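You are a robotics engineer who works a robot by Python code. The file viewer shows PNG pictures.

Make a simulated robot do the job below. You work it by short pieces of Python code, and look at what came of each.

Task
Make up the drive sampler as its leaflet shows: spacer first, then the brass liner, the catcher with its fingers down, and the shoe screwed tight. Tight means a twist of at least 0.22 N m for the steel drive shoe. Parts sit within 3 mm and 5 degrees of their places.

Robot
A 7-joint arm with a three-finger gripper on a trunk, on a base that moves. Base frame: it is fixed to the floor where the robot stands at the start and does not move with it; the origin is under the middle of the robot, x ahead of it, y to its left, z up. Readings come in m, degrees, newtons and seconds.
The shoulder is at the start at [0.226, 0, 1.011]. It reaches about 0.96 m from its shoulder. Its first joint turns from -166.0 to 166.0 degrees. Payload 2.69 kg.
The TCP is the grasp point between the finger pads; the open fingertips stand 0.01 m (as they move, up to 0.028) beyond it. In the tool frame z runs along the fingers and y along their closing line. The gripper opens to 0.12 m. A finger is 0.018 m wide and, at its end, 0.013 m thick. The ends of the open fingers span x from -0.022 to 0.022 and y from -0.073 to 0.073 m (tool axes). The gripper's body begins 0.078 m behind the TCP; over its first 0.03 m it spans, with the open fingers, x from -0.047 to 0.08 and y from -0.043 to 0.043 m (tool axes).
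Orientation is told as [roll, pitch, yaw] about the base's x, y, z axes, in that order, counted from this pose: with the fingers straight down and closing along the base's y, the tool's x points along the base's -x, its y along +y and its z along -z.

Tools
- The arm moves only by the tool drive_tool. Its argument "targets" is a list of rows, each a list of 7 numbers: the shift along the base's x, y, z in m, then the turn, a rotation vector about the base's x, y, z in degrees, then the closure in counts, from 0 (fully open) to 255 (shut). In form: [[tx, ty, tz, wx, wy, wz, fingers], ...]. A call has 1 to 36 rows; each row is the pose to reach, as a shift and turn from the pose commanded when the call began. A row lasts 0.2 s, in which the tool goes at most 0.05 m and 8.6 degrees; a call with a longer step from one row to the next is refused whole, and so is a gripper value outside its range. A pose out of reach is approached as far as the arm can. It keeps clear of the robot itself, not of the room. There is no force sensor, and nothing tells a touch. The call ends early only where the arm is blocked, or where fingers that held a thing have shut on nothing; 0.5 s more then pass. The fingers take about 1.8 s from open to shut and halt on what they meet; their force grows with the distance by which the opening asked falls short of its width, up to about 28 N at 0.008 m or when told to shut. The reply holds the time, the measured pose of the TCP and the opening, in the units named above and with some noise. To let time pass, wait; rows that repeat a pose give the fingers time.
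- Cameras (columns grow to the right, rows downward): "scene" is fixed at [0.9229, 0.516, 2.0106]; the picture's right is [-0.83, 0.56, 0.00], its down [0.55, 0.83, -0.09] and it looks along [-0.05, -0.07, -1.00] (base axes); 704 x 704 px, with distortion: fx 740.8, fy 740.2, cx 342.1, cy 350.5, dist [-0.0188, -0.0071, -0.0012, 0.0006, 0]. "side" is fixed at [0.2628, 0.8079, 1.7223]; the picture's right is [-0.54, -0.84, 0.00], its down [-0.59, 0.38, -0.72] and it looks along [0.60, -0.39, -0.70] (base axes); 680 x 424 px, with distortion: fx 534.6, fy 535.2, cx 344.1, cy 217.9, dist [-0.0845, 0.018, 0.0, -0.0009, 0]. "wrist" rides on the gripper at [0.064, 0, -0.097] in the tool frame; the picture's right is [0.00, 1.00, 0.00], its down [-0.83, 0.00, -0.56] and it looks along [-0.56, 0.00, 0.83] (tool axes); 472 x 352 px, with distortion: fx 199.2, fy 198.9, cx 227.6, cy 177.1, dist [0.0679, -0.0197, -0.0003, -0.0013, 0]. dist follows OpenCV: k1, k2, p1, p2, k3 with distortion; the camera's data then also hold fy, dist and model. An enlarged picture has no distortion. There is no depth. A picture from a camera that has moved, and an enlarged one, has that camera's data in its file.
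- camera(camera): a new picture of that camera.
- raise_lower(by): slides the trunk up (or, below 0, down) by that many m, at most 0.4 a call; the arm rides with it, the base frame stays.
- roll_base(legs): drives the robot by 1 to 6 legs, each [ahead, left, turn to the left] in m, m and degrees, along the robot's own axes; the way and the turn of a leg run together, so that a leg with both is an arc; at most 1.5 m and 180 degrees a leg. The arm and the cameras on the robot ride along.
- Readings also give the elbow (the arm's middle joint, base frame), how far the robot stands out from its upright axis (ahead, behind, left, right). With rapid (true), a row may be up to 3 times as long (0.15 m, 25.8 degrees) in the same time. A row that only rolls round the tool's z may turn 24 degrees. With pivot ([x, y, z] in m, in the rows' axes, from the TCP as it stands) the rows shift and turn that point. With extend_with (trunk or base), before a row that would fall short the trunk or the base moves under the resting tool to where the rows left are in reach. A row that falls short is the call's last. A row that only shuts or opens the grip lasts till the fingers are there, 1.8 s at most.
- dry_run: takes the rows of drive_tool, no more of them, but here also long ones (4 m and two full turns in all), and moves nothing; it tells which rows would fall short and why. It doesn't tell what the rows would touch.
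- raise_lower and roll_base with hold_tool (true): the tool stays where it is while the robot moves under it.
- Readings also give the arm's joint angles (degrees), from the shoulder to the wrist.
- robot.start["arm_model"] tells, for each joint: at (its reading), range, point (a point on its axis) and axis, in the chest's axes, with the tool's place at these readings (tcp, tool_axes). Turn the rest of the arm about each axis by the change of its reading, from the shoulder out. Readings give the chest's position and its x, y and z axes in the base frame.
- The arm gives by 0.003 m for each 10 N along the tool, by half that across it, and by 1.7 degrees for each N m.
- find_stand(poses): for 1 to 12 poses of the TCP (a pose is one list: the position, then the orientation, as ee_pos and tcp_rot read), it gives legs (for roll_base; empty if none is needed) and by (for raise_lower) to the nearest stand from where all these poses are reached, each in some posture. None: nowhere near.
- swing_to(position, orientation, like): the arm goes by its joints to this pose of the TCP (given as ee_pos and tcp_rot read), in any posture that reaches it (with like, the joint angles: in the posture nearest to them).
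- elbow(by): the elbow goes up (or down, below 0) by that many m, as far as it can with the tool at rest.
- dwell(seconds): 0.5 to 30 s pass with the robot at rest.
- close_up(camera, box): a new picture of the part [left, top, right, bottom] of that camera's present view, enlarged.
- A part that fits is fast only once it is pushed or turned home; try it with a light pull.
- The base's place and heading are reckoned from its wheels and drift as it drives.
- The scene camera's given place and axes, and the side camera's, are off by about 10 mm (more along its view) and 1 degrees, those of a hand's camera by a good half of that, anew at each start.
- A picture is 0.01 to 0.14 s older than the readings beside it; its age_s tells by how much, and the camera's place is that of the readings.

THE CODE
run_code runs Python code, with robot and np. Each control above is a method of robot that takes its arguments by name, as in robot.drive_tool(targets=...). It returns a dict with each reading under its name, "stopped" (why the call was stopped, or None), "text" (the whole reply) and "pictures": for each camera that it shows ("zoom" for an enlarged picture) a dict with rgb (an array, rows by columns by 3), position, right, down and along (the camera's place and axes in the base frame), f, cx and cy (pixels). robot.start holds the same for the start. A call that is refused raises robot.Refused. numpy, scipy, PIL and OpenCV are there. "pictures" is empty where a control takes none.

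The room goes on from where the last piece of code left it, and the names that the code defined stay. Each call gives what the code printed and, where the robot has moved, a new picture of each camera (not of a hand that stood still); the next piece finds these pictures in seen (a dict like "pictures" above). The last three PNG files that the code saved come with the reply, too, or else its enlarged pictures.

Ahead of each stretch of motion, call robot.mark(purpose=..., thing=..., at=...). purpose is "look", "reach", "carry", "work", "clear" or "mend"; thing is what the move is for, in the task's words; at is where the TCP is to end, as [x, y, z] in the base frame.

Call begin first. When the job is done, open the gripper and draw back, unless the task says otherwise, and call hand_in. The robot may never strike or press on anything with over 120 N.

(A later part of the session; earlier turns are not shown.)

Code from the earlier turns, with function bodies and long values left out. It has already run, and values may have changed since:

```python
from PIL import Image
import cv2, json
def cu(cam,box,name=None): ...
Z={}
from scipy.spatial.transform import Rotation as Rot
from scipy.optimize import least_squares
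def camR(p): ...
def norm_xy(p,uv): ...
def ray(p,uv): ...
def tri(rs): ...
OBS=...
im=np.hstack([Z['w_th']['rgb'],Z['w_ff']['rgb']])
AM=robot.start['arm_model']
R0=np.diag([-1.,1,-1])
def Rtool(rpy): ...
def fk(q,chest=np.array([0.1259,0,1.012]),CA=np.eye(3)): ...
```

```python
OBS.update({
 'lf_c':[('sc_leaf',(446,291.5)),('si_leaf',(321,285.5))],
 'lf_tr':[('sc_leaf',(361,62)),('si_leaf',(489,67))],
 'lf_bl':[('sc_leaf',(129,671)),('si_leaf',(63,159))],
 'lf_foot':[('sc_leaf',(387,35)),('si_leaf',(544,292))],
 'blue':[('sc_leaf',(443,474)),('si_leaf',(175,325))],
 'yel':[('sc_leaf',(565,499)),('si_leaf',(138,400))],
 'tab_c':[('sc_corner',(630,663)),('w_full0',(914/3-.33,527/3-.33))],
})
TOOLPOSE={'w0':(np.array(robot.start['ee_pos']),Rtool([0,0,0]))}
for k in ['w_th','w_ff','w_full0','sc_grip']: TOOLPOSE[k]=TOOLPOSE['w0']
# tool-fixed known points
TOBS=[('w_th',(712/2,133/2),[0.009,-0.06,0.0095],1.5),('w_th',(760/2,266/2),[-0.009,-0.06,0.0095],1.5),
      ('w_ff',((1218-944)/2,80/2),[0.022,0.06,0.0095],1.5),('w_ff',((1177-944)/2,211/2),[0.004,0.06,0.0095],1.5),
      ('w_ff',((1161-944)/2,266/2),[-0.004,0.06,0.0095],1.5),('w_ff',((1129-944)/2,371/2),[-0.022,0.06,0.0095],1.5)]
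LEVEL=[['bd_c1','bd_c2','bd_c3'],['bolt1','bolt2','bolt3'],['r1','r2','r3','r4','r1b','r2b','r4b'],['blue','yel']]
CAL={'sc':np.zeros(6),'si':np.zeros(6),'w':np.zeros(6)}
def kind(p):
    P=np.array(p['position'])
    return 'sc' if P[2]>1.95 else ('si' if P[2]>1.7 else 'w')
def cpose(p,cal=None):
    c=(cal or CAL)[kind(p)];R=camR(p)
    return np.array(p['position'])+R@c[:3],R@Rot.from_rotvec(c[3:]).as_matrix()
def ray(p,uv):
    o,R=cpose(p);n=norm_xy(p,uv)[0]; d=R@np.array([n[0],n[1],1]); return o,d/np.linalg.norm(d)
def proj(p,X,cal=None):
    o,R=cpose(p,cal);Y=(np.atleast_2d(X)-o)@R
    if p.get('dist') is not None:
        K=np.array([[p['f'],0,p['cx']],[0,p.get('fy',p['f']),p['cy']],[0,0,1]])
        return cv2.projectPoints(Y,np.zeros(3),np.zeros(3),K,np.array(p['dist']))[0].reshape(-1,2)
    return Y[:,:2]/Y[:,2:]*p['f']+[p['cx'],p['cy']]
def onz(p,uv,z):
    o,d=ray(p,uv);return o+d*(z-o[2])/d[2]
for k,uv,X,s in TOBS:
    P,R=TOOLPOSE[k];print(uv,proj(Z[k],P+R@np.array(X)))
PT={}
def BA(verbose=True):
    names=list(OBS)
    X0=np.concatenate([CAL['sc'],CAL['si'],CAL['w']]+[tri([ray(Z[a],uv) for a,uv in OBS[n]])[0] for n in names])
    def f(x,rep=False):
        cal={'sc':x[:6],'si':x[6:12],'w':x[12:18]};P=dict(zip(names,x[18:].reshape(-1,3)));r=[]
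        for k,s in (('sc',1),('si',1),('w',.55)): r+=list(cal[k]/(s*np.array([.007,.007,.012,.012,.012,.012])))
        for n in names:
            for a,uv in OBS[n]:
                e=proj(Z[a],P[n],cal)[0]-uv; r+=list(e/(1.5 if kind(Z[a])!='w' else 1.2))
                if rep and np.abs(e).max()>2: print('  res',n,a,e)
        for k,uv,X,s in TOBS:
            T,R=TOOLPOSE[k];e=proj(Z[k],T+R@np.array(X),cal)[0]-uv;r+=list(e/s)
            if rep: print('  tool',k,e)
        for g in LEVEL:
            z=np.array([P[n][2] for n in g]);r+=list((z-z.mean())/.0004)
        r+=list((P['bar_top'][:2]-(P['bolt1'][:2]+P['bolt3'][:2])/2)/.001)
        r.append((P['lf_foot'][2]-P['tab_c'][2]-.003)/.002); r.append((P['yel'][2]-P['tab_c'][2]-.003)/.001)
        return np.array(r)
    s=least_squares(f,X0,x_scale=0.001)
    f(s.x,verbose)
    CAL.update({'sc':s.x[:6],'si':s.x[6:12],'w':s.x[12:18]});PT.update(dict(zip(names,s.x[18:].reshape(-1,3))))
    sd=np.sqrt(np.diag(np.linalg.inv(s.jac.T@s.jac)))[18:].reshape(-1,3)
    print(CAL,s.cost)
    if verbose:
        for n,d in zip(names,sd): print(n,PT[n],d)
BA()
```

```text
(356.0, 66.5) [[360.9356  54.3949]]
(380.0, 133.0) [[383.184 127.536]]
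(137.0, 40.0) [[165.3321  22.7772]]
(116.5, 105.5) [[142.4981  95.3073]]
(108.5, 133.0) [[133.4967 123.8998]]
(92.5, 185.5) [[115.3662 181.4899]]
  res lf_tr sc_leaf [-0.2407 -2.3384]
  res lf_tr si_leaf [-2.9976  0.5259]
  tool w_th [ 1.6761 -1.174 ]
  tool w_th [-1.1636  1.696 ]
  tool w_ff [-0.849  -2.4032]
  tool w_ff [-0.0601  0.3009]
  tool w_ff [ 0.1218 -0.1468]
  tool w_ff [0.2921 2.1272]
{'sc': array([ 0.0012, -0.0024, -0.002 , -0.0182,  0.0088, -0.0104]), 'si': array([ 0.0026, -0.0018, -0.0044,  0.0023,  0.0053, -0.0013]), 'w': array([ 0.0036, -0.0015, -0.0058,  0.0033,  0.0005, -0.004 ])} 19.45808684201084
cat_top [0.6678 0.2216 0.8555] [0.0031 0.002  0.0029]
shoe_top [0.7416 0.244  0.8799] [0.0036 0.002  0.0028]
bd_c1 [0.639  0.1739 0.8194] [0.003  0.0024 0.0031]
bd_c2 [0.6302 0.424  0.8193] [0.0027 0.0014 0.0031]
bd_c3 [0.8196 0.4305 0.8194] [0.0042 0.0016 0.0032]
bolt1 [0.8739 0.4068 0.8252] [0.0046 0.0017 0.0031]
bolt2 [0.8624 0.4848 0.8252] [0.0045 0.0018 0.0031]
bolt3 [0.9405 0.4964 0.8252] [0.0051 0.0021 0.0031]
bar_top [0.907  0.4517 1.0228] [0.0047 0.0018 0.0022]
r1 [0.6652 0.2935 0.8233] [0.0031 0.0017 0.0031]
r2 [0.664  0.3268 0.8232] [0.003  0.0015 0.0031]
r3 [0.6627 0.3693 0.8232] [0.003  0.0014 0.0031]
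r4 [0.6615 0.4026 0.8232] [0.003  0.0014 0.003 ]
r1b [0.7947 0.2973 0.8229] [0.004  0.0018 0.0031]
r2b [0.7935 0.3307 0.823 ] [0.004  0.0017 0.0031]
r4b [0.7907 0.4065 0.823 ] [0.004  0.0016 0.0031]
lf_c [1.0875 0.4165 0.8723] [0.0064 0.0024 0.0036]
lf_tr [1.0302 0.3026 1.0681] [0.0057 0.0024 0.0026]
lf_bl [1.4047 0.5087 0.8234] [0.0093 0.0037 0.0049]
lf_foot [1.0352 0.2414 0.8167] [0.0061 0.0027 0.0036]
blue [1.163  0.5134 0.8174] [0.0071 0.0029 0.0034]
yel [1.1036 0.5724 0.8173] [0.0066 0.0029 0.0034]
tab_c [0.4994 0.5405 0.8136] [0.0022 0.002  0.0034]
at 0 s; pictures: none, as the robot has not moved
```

```python
def toolpt(k,uv,xplane,axis=0):
    T,R=TOOLPOSE[k];o,d=ray(Z[k],uv);o=R.T@(o-T);d=R.T@d;return o+d*(xplane-o[axis])/d[axis]
for n,uv,x in [('cap',(126,221.5),.011),('capL',(65,250),.009),('capR',(196,215),.009),('padbase',(228,214),.009),('padtip',(356,66),.009),('back',(292,75),.008),('back2',(178,194),.008)]:
    print(n,toolpt('w_th',uv,x))
def circ(c,ax,r,n=90):
    ax=np.array(ax,float);ax/=np.linalg.norm(ax);u=np.cross(ax,[0.3,0.5,0.8]);u/=np.linalg.norm(u);v=np.cross(ax,u)
    t=np.linspace(0,2*np.pi,n,endpoint=False);return np.array(c)+r*(np.outer(np.cos(t),u)+np.outer(np.sin(t),v))
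def over(p,curves,name=None,sc=2,col=(0,255,0)):
    im=cv2.resize(p['rgb'],None,fx=sc,fy=sc,interpolation=cv2.INTER_CUBIC)
    for C in curves:
        for u,v in proj(p,C):
            if abs(u)<5000 and abs(v)<5000: cv2.circle(im,(int(round(((u+.5)*sc-.5)*16)),int(round(((v+.5)*sc-.5)*16))),16,col,-1,cv2.LINE_AA,4)
    if name: Image.fromarray(im).save(name+'.png')
    return im
zb=0.8194;ex=np.array([np.cos(np.radians(1.75)),np.sin(np.radians(1.75)),0]);ez=np.array([0,0,1.])
sp=np.array([0.7294,0.3121,zb+.019]);ln=np.array([0.7267,0.3879,zb+.019])
ca=np.r_[PT['cat_top'][:2],zb];sh=np.r_[PT['shoe_top'][:2],zb];bt=PT['bar_top']
M=[circ(sp+ex*.025,ex,.019),circ(sp-ex*.025,ex,.019),circ(ln+ex*.05,ex,.019),circ(ln-ex*.05,ex,.019),circ(ca,ez,.019),circ(ca+ez*.012,ez,.019),
   circ(sh,ez,.027),circ(sh+ez*.04,ez,.027),circ(PT['shoe_top'],ez,.019),circ(bt,ez,.023),circ(bt,ez,.02),circ(bt-ez*.016,ez,.0254)]
over(Z['sc_tub'],M,'a');
Image.fromarray(np.vstack([over(Z['si_tub'],M),over(Z['si_cat'],M)])).save('b.png')
Image.fromarray(np.vstack([over(Z['si_top'],M),over(Z['sc_bar'],M)[300:950,:1360]])).save('c.png')
```

```text
cap [ 0.011  -0.0708 -0.0409]
capL [ 0.009  -0.0775 -0.0445]
capR [ 0.009  -0.0642 -0.0373]
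padbase [ 0.009  -0.0597 -0.037 ]
padtip [ 0.009  -0.0602  0.0092]
back [ 0.008  -0.073   0.0069]
back2 [ 0.008  -0.0712 -0.0315]
at 0 s; pictures: a.png, b.png, c.png
```

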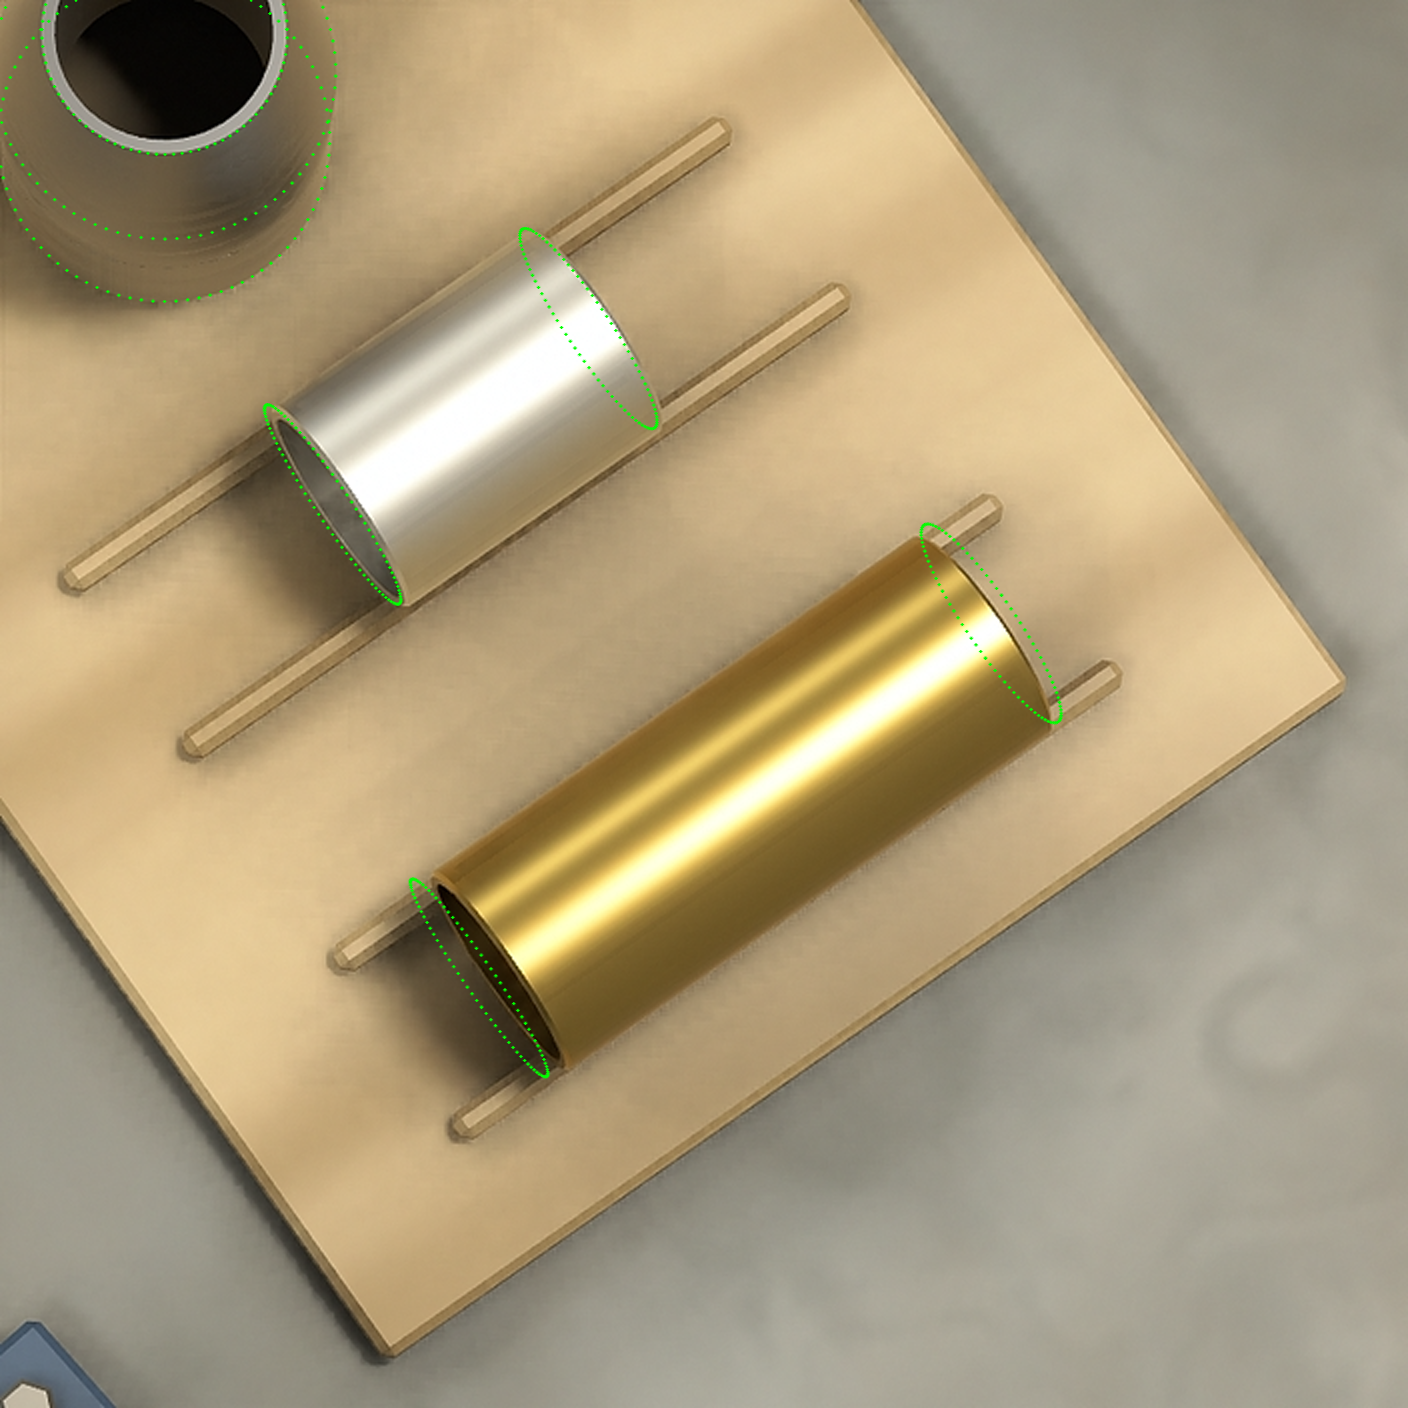

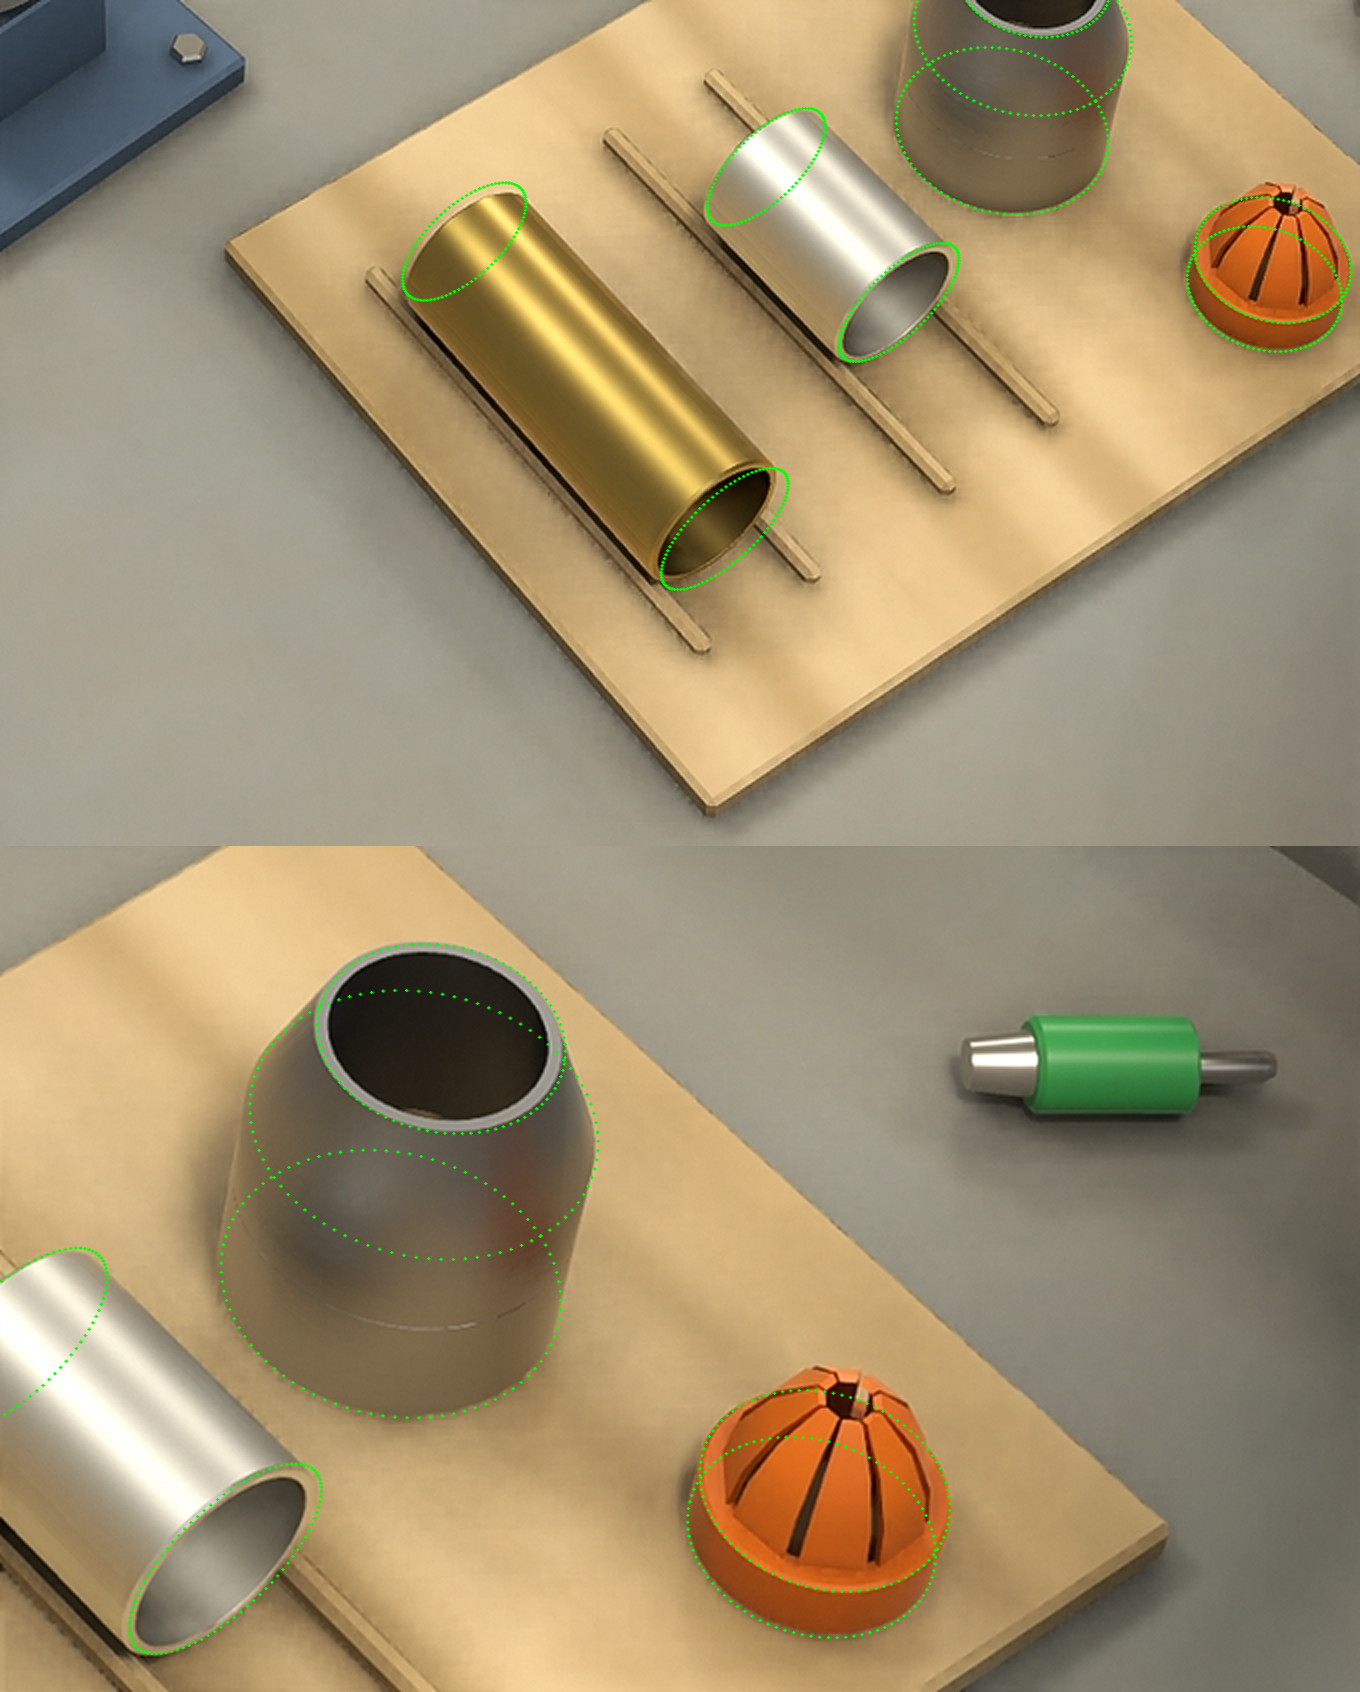

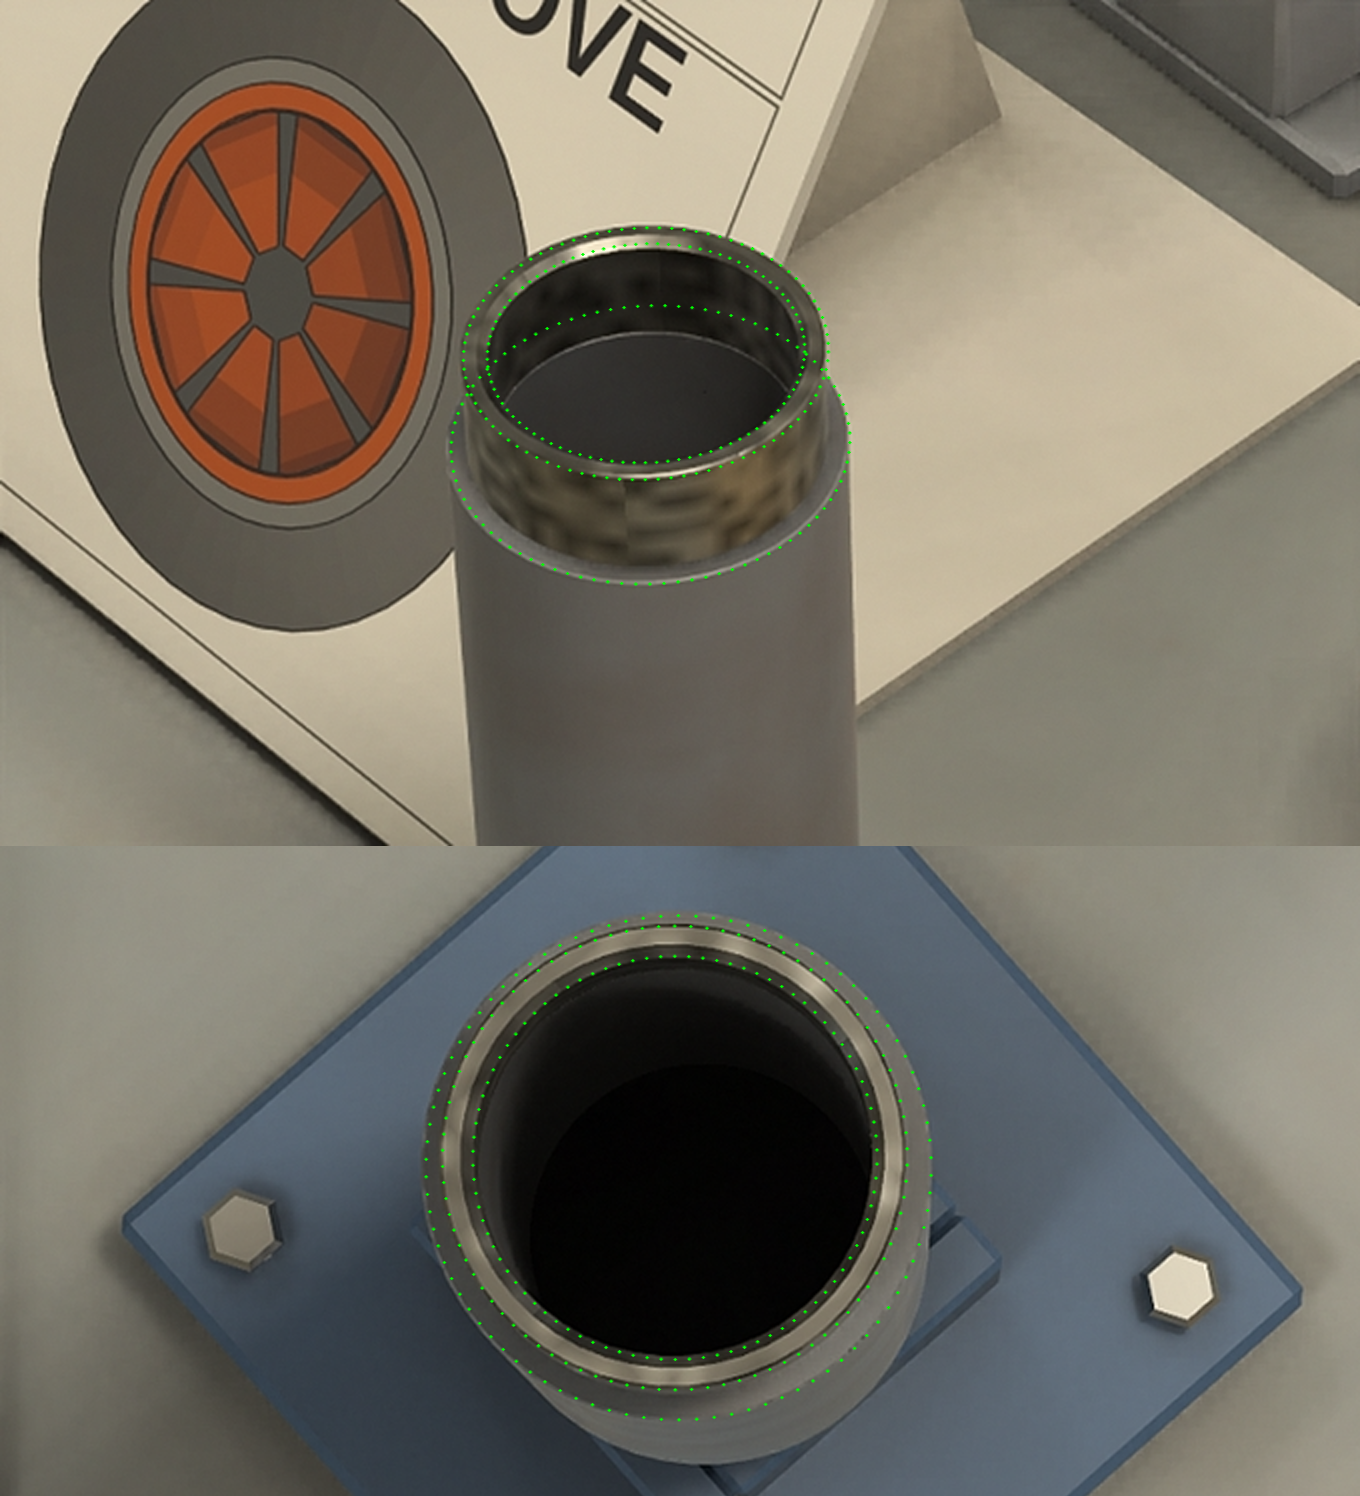

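```python
from scipy.interpolate import PchipInterpolator, BSpline
CMD={'p':np.array(robot.start['ee_pos']),'R':Rtool([0,0,0]),'g':0}
LAST=robot.start
def cnt(w): return float(np.clip(255*(1-w/0.12),0,255))
def rv(v): return Rot.from_rotvec(np.radians(v)).as_matrix()
def rows_of(poses):
    return [list(map(float,np.r_[p-CMD['p'],np.degrees(Rot.from_matrix(R@CMD['R'].T).as_rotvec()),g])) for p,R,g in poses]
def show(r):
    print({k:r.get(k) for k in ['stopped','time_s','ee_pos','tcp_rot','grip_width','joint angles','elbow','robot x, y, heading','chest position','chest axes']})
def run(poses,dry=False,**kw):
    global LAST
    rows=rows_of(poses)
    if dry: print(len(rows),robot.dry_run(targets=rows)['text']);return
    r=robot.drive_tool(targets=rows,**kw);LAST=r
    CMD.update(p=np.array(poses[-1][0]),R=poses[-1][1],g=poses[-1][2]);show(r)
    P,R=meas();print('meas-cmd mm',(P-CMD['p'])*1000,'deg',np.degrees(Rot.from_matrix(R@CMD['R'].T).as_rotvec()))
    if r['stopped']: print(r['text'])
    return r
def meas(): return np.array(LAST['ee_pos']),Rtool(LAST['tcp_rot'])
def timed(fn,v=0.035,w=7.5,ramp=3,nmin=2):
    # fn(s)->(p,R,g), s in 0..1 ; eased at both ends
    S=np.linspace(0,1,201);Q=[fn(s) for s in S]
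    c=[max(np.linalg.norm(b[0]-a[0])/v,np.degrees(Rot.from_matrix(b[1]@a[1].T).magnitude())/w,1e-6) for a,b in zip(Q,Q[1:])]
    C=np.r_[0,np.cumsum(c)]
    n=nmin
    while True:
        sp=np.minimum(1,np.minimum(np.arange(1,n+1),np.arange(n,0,-1))/(ramp+1))
        if sp.sum()>=C[-1]: break
        n+=1
    return [fn(s) for s in np.interp(np.cumsum(sp)/sp.sum()*C[-1],C,S)]
def bez(P,s):
    P=[np.array(p,float) for p in P]
    while len(P)>1: P=[a*(1-s)+b*s for a,b in zip(P,P[1:])]
    return P[0]
def seg(s,a,b): return float(np.clip((s-a)/(b-a),0,1))
def sm(s,a,b):
    t=seg(s,a,b);return t*t*(3-2*t)
def path(p1,R1=None,g1=None,via=(),turn=None,rs=(0,1),gs=(0,1),start=None,**kw):
    p0,Ra,g0=start or (CMD['p'],CMD['R'],CMD['g'])
    if turn is None: turn=np.zeros(3) if R1 is None else np.degrees(Rot.from_matrix(R1@Ra.T).as_rotvec())
    g1=g0 if g1 is None else g1
    e=seg if rs==(0,1) else sm
    return timed(lambda s:(bez([p0,*via,p1],s),rv(np.array(turn)*e(s,*rs))@Ra,g0+(g1-g0)*seg(s,*gs)),**kw)
YAW=1.75
Rdown=Rtool([0,0,180+YAW])
pre=np.array([0.7425,0.3125,0.935])
P=path(pre,g1=cnt(.047),via=[[0.70,0.32,1.0]],turn=[0,0,-180+YAW])
run(P,dry=True)
robot.mark(purpose='reach',thing='spacer',at=[0.7425,0.3125,0.856])
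run(P)
```

```text
27 every row is in reach
{'stopped': None, 'time_s': 5.8, 'ee_pos': [0.7415, 0.3142, 0.9363], 'tcp_rot': [0.1, -0.2, -178.1], 'grip_width': 0.046, 'joint angles': [5.7, 112.3, -95.6, 71.5, -67.0, 92.2, 63.1], 'elbow': [0.5609, 0.0046, 1.1465], 'robot x, y, heading': [0.0012, 0.0007, -0.0], 'chest position': [0.1259, 0.0, 1.0124], 'chest axes': [[1.0, 0.0, 0.0], [0.0, 1.0, 0.0], [0.0, 0.0, 1.0]]}
meas-cmd mm [-1.   1.7  1.3] deg [-0.1063  0.1967  0.1502]
at 6 s; pictures: scene, wrist, side
```

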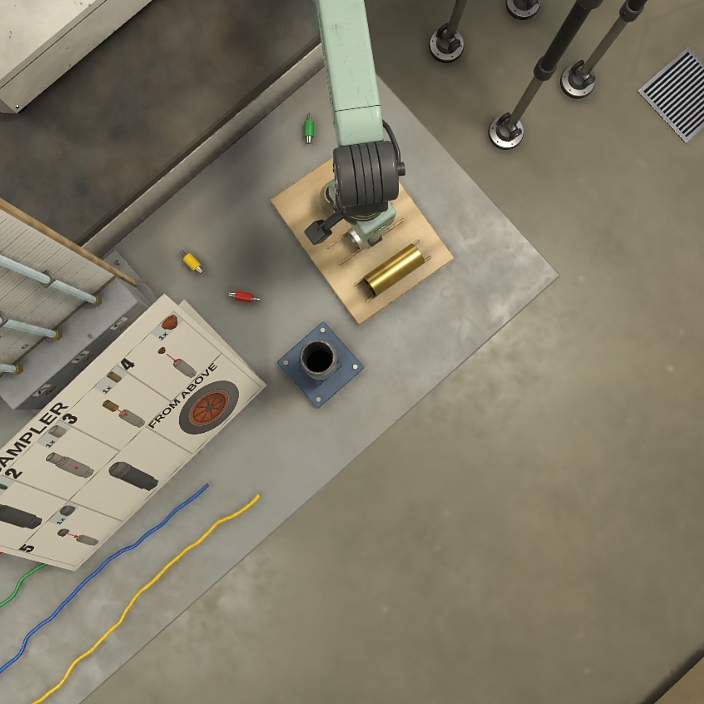

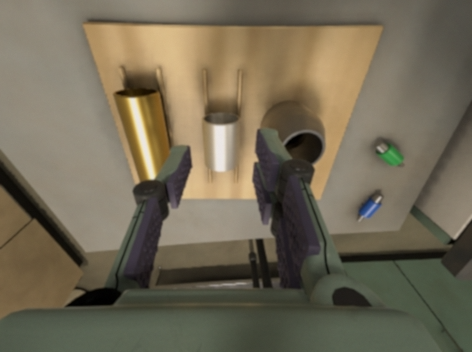

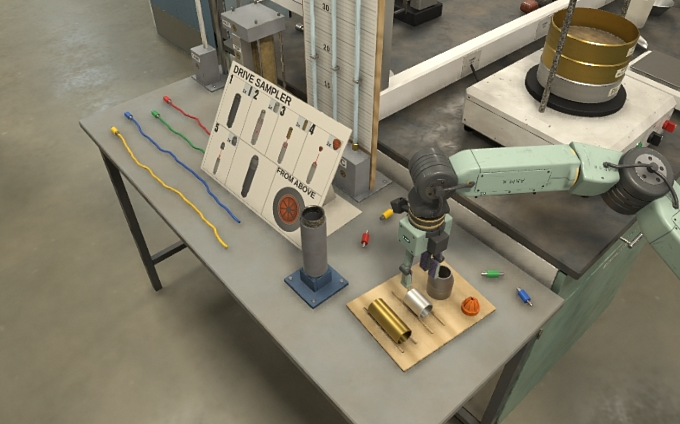

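```python
def snap(key,cam,box,name=None):
    Z[key]=cu(cam,box,name);TOOLPOSE[key]=meas();return Z[key]
def big(ims,name,sc=2,ax=1):
    im=np.concatenate([cv2.resize(i['rgb'],None,fx=sc,fy=sc,interpolation=cv2.INTER_CUBIC) if isinstance(i,dict) else i for i in ims],axis=ax);Image.fromarray(im).save(name+'.png')
snap('w1','wrist',[70,10,400,256]);snap('w1z','wrist',[150,100,300,212]);snap('si1','side',[370,225,490,325])
pts=np.array(list(PT.values()))
over(Z['w1'],M+[pts],'a',3);big([Z['w1z']],'b',3);big([Z['si1']],'c',2)
T,R=meas();print(R.T@(Z['w1']['position']-T),R.T@camR(Z['w1']))
T,R=TOOLPOSE['w0'];print(R.T@(Z['w0']['position']-T),R.T@camR(Z['w0']))
print(fk(LAST['joint angles'],np.array(LAST['chest position']))[:2])
```

```text
[ 0.0654  0.0007 -0.0968] [[ 0.0042 -0.8314 -0.5556]
 [ 1.      0.0035  0.0025]
 [-0.0001 -0.5556  0.8315]]
[ 0.0646 -0.0005 -0.0984] [[ 0.0045 -0.8308 -0.5566]
 [ 1.      0.003   0.0037]
 [-0.0014 -0.5566  0.8308]]
(array([0.742 , 0.3134, 0.9367]), array([[ 0.9994,  0.035 , -0.0035],
       [ 0.035 , -0.9994, -0.0025],
       [-0.0036,  0.0023, -1.    ]]))
at 6 s; pictures: a.png, b.png, c.png
```

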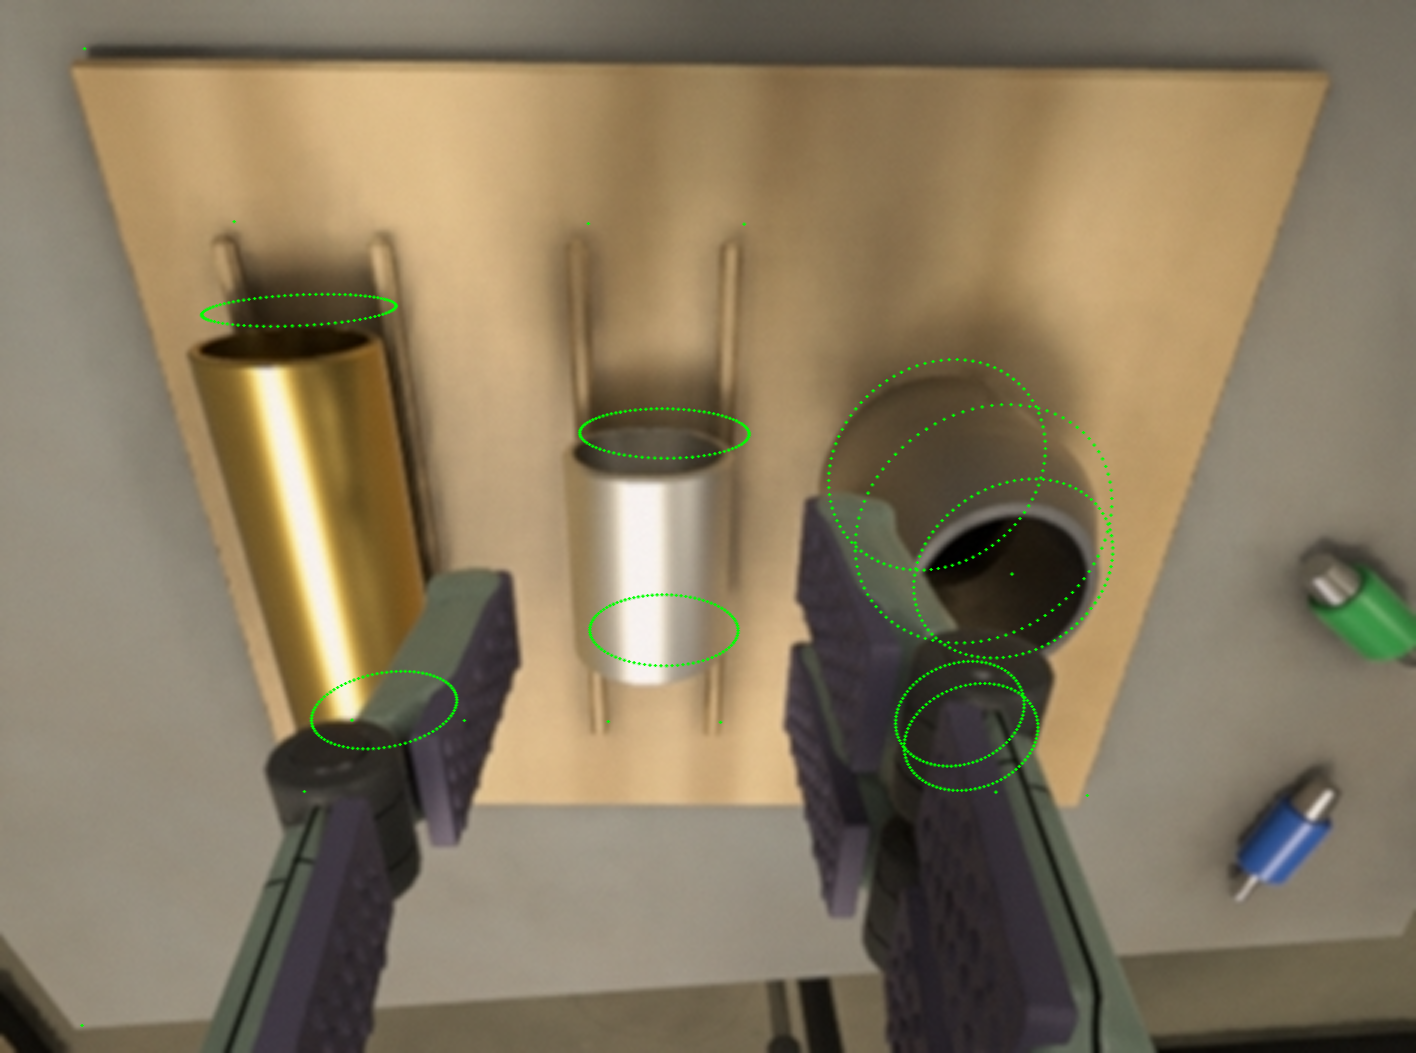

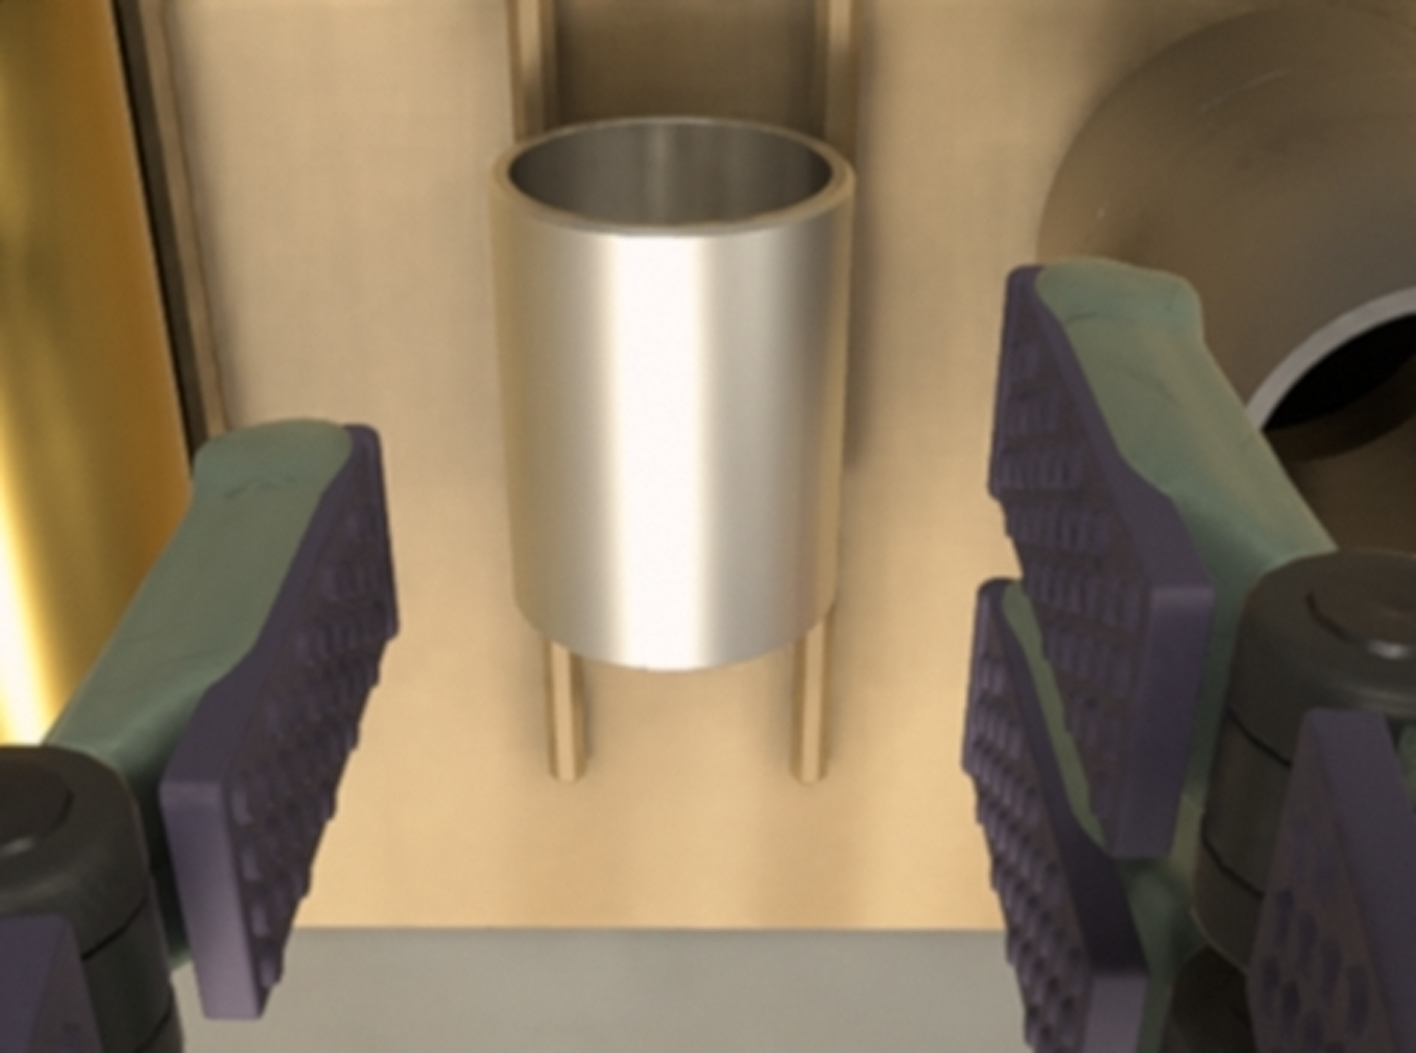

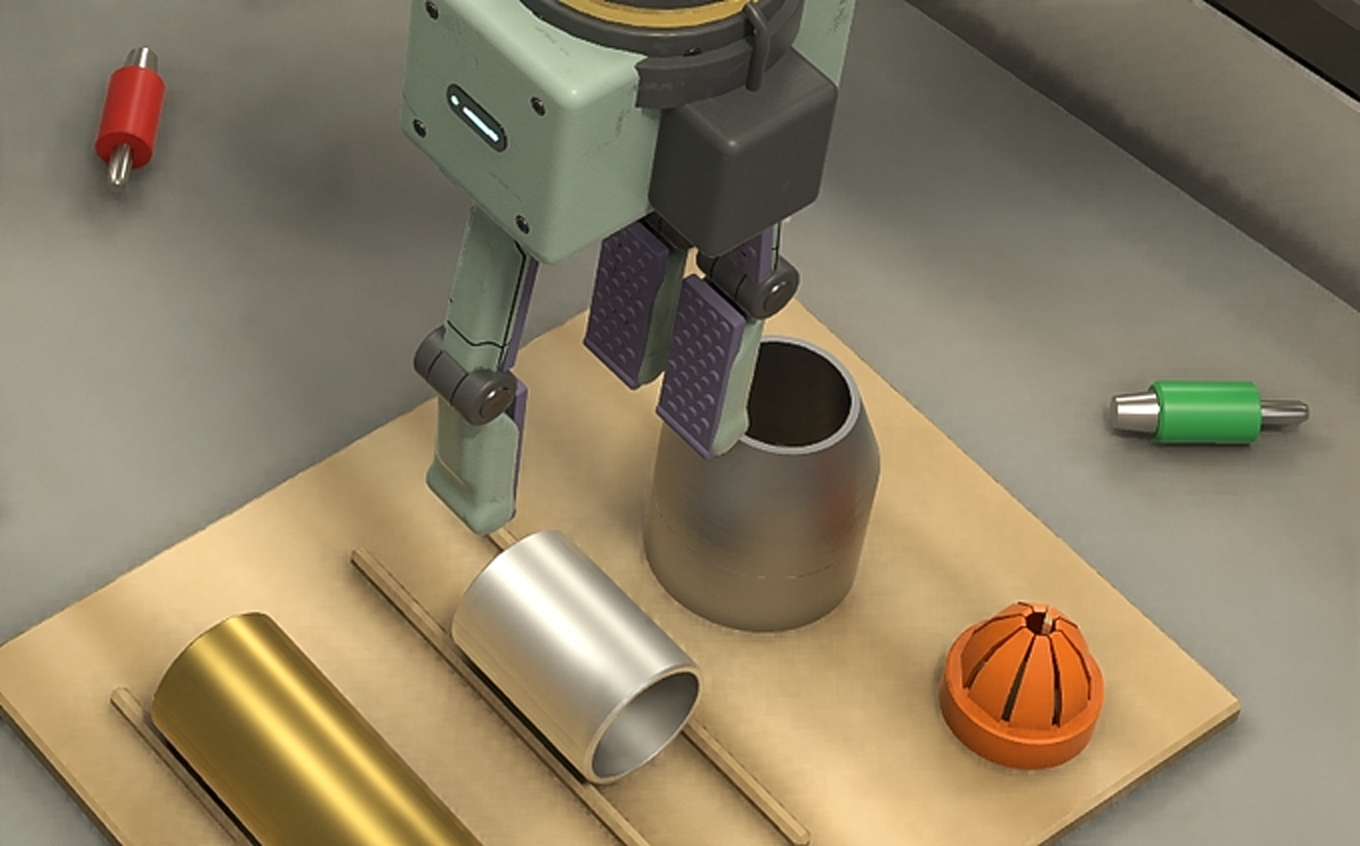

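```python
def px(u,v,s): return ((u+.5)/s-.5,(v+.5)/s-.5)
MOUNT=[np.array([0.0647,-0.0003,-0.0969]),Rot.from_matrix([TOOLPOSE['w0'][1].T@camR(Z['w0']),TOOLPOSE['w1'][1].T@camR(Z['w1'])]).mean().as_matrix()]
def tool_from_cam(p):
    R=camR(p)@MOUNT[1].T;return np.array(p['position'])-R@MOUNT[0],R
t0=tool_from_cam(Z['w0']);t1=tool_from_cam(Z['w1'])
for k in ['w0','w_th','w_ff','w_full0','sc_grip']:TOOLPOSE[k]=t0
for k in ['w1','w1z','si1']:TOOLPOSE[k]=t1
print(t0[0],t1[0])
def now(): return tool_from_cam(robot.camera(camera='wrist')['pictures']['wrist'])
def snap(key,cam,box,name=None):
    Z[key]=cu(cam,box,name);TOOLPOSE[key]=now();return Z[key]
for n,k,uv in [('bd_c3','w1',px(75,68,3)),('bd_c1','w1',px(1079,805,3)),('r4b','w1',px(224,241,3)),('r2b','w1',px(576,244,3)),('r1b','w1',px(732,245,3)),('tab_c','w1',px(75,1028,3)),
   ('r2','w1z',px(567,778,3)),('r1','w1z',px(810,778,3))]: OBS[n].append((k,uv))
OBS['tab_c2']=[('w1',px(1404,934,3)),('sc_corner',(67,44))];LEVEL.append(['tab_c','tab_c2'])
hw=.023;zt=.0274
TOBS=[(k,uv,[X[0]+(.0004 if X[0] in(-.009,.004,-.022) else -.0004),X[1],X[2]],2) for k,uv,X,s in TOBS]
TOBS+=[('w1z',px(376,428,3),[.0086,-hw,zt],2),('w1z',px(398,633,3),[-.0086,-hw,zt],2),('w1z',px(1008,270,3),[.0216,hw,zt],2),('w1z',px(990,492,3),[.0044,hw,zt],2),('w1z',px(980,583,3),[-.0044,hw,zt],2),('w1z',px(963,767,3),[-.0216,hw,zt],2),
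 ('si1',px(585,343,2),[.0216,hw,zt],2),('si1',px(634,388,2),[.0044,hw,zt],2),('si1',px(657,411,2),[-.0044,hw,zt],2),('si1',px(708,458,2),[-.0216,hw,zt],2)]
BA()
```

```text
[0.3786 0.4022 1.0005] [0.7423 0.3132 0.9362]
  res lf_tr sc_leaf [-0.2376 -2.3147]
  res lf_tr si_leaf [-2.9663  0.5197]
  tool w_th [ 2.345  -0.2835]
  tool w_th [-1.491  -0.5963]
  tool w_ff [-1.1535 -0.4544]
  tool w_ff [ 0.2528 -1.0243]
  tool w_ff [-0.4621  1.1116]
  tool w_ff [0.2195 0.7033]
  tool w1z [1.3191 1.3749]
  tool w1z [ 0.6854 -1.4384]
  tool w1z [-0.0671  0.4399]
  tool w1z [-0.9716 -1.306 ]
  tool w1z [-0.8271  1.7314]
  tool w1z [-0.8235 -0.3393]
  tool si1 [-0.4821 -1.8479]
  tool si1 [-1.1753 -1.6084]
  tool si1 [-0.3197 -1.3067]
  tool si1 [-1.3192 -1.4046]
{'sc': array([ 0.0048, -0.0035,  0.0049, -0.0171,  0.0095, -0.0121]), 'si': array([ 0.0037, -0.0054,  0.0003, -0.0013,  0.0055, -0.0031]), 'w': array([ 0.0031, -0.001 , -0.0071, -0.0015,  0.0031, -0.0052])} 25.626536814676484
cat_top [0.6655 0.2243 0.8611] [0.0005 0.0005 0.0009]
shoe_top [0.7385 0.2468 0.8855] [0.0005 0.0006 0.0011]
bd_c1 [0.637  0.1771 0.8253] [0.0005 0.0005 0.0009]
bd_c2 [0.6279 0.4246 0.8252] [0.0005 0.0005 0.0009]
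bd_c3 [0.8153 0.4313 0.8254] [0.0005 0.0006 0.0009]
bolt1 [0.8691 0.4081 0.831 ] [0.0006 0.0007 0.0011]
bolt2 [0.8576 0.4853 0.831 ] [0.0007 0.0007 0.0011]
bolt3 [0.9348 0.4968 0.8309] [0.0008 0.0009 0.0011]
bar_top [0.902  0.4527 1.027 ] [0.0009 0.0009 0.0013]
r1 [0.6627 0.2955 0.8293] [0.0004 0.0003 0.0008]
r2 [0.6614 0.3285 0.8292] [0.0004 0.0003 0.0007]
r3 [0.6601 0.3706 0.8292] [0.0005 0.0004 0.0008]
r4 [0.6589 0.4035 0.8292] [0.0005 0.0005 0.0008]
r1b [0.7907 0.2996 0.829 ] [0.0005 0.0005 0.0008]
r2b [0.7895 0.3327 0.829 ] [0.0005 0.0005 0.0008]
r4b [0.7867 0.4075 0.829 ] [0.0005 0.0005 0.0008]
lf_c [1.0805 0.418  0.8769] [0.0016 0.0013 0.0025]
lf_tr [1.0242 0.3053 1.0713] [0.0014 0.0014 0.002 ]
lf_bl [1.3947 0.5096 0.8271] [0.003  0.002  0.0038]
lf_foot [1.0291 0.2444 0.8214] [0.0014 0.0014 0.002 ]
blue [1.1552 0.514  0.8221] [0.0017 0.0015 0.0016]
yel [1.0963 0.5722 0.822 ] [0.0016 0.0015 0.0015]
tab_c [0.4981 0.5401 0.8182] [0.0011 0.0009 0.0013]
tab_c2 [0.5733 0.0332 0.818 ] [0.0013 0.0013 0.0013]
at 6 s; pictures: none, as the robot has not moved
```

```python
zb=0.8253;YAW=1.85;ex=np.array([np.cos(np.radians(YAW)),np.sin(np.radians(YAW)),0]);ey=np.cross(ez,ex)
sp=np.array([0.7259,0.3142,zb+.0188]);ln=np.array([0.7232,0.3892,zb+.0188]);rt=.0188
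ca=np.r_[PT['cat_top'][:2],zb];sh=np.r_[PT['shoe_top'][:2],zb];bt=PT['bar_top']
M=[circ(sp+ex*.0243,ex,rt),circ(sp-ex*.0243,ex,rt),circ(ln+ex*.0468,ex,rt),circ(ln-ex*.0468,ex,rt),circ(ca,ez,rt),circ(ca+ez*.012,ez,rt),
   circ(sh,ez,.027),circ(sh+ez*.04,ez,.027),circ(PT['shoe_top'],ez,.0186)]
over(Z['w1z'],M,'a',3);over(Z['si1'],M,'b',2);over(Z['w1'],M,'c',3);
```

```text
at 6 s; pictures: a.png, b.png, c.png
```

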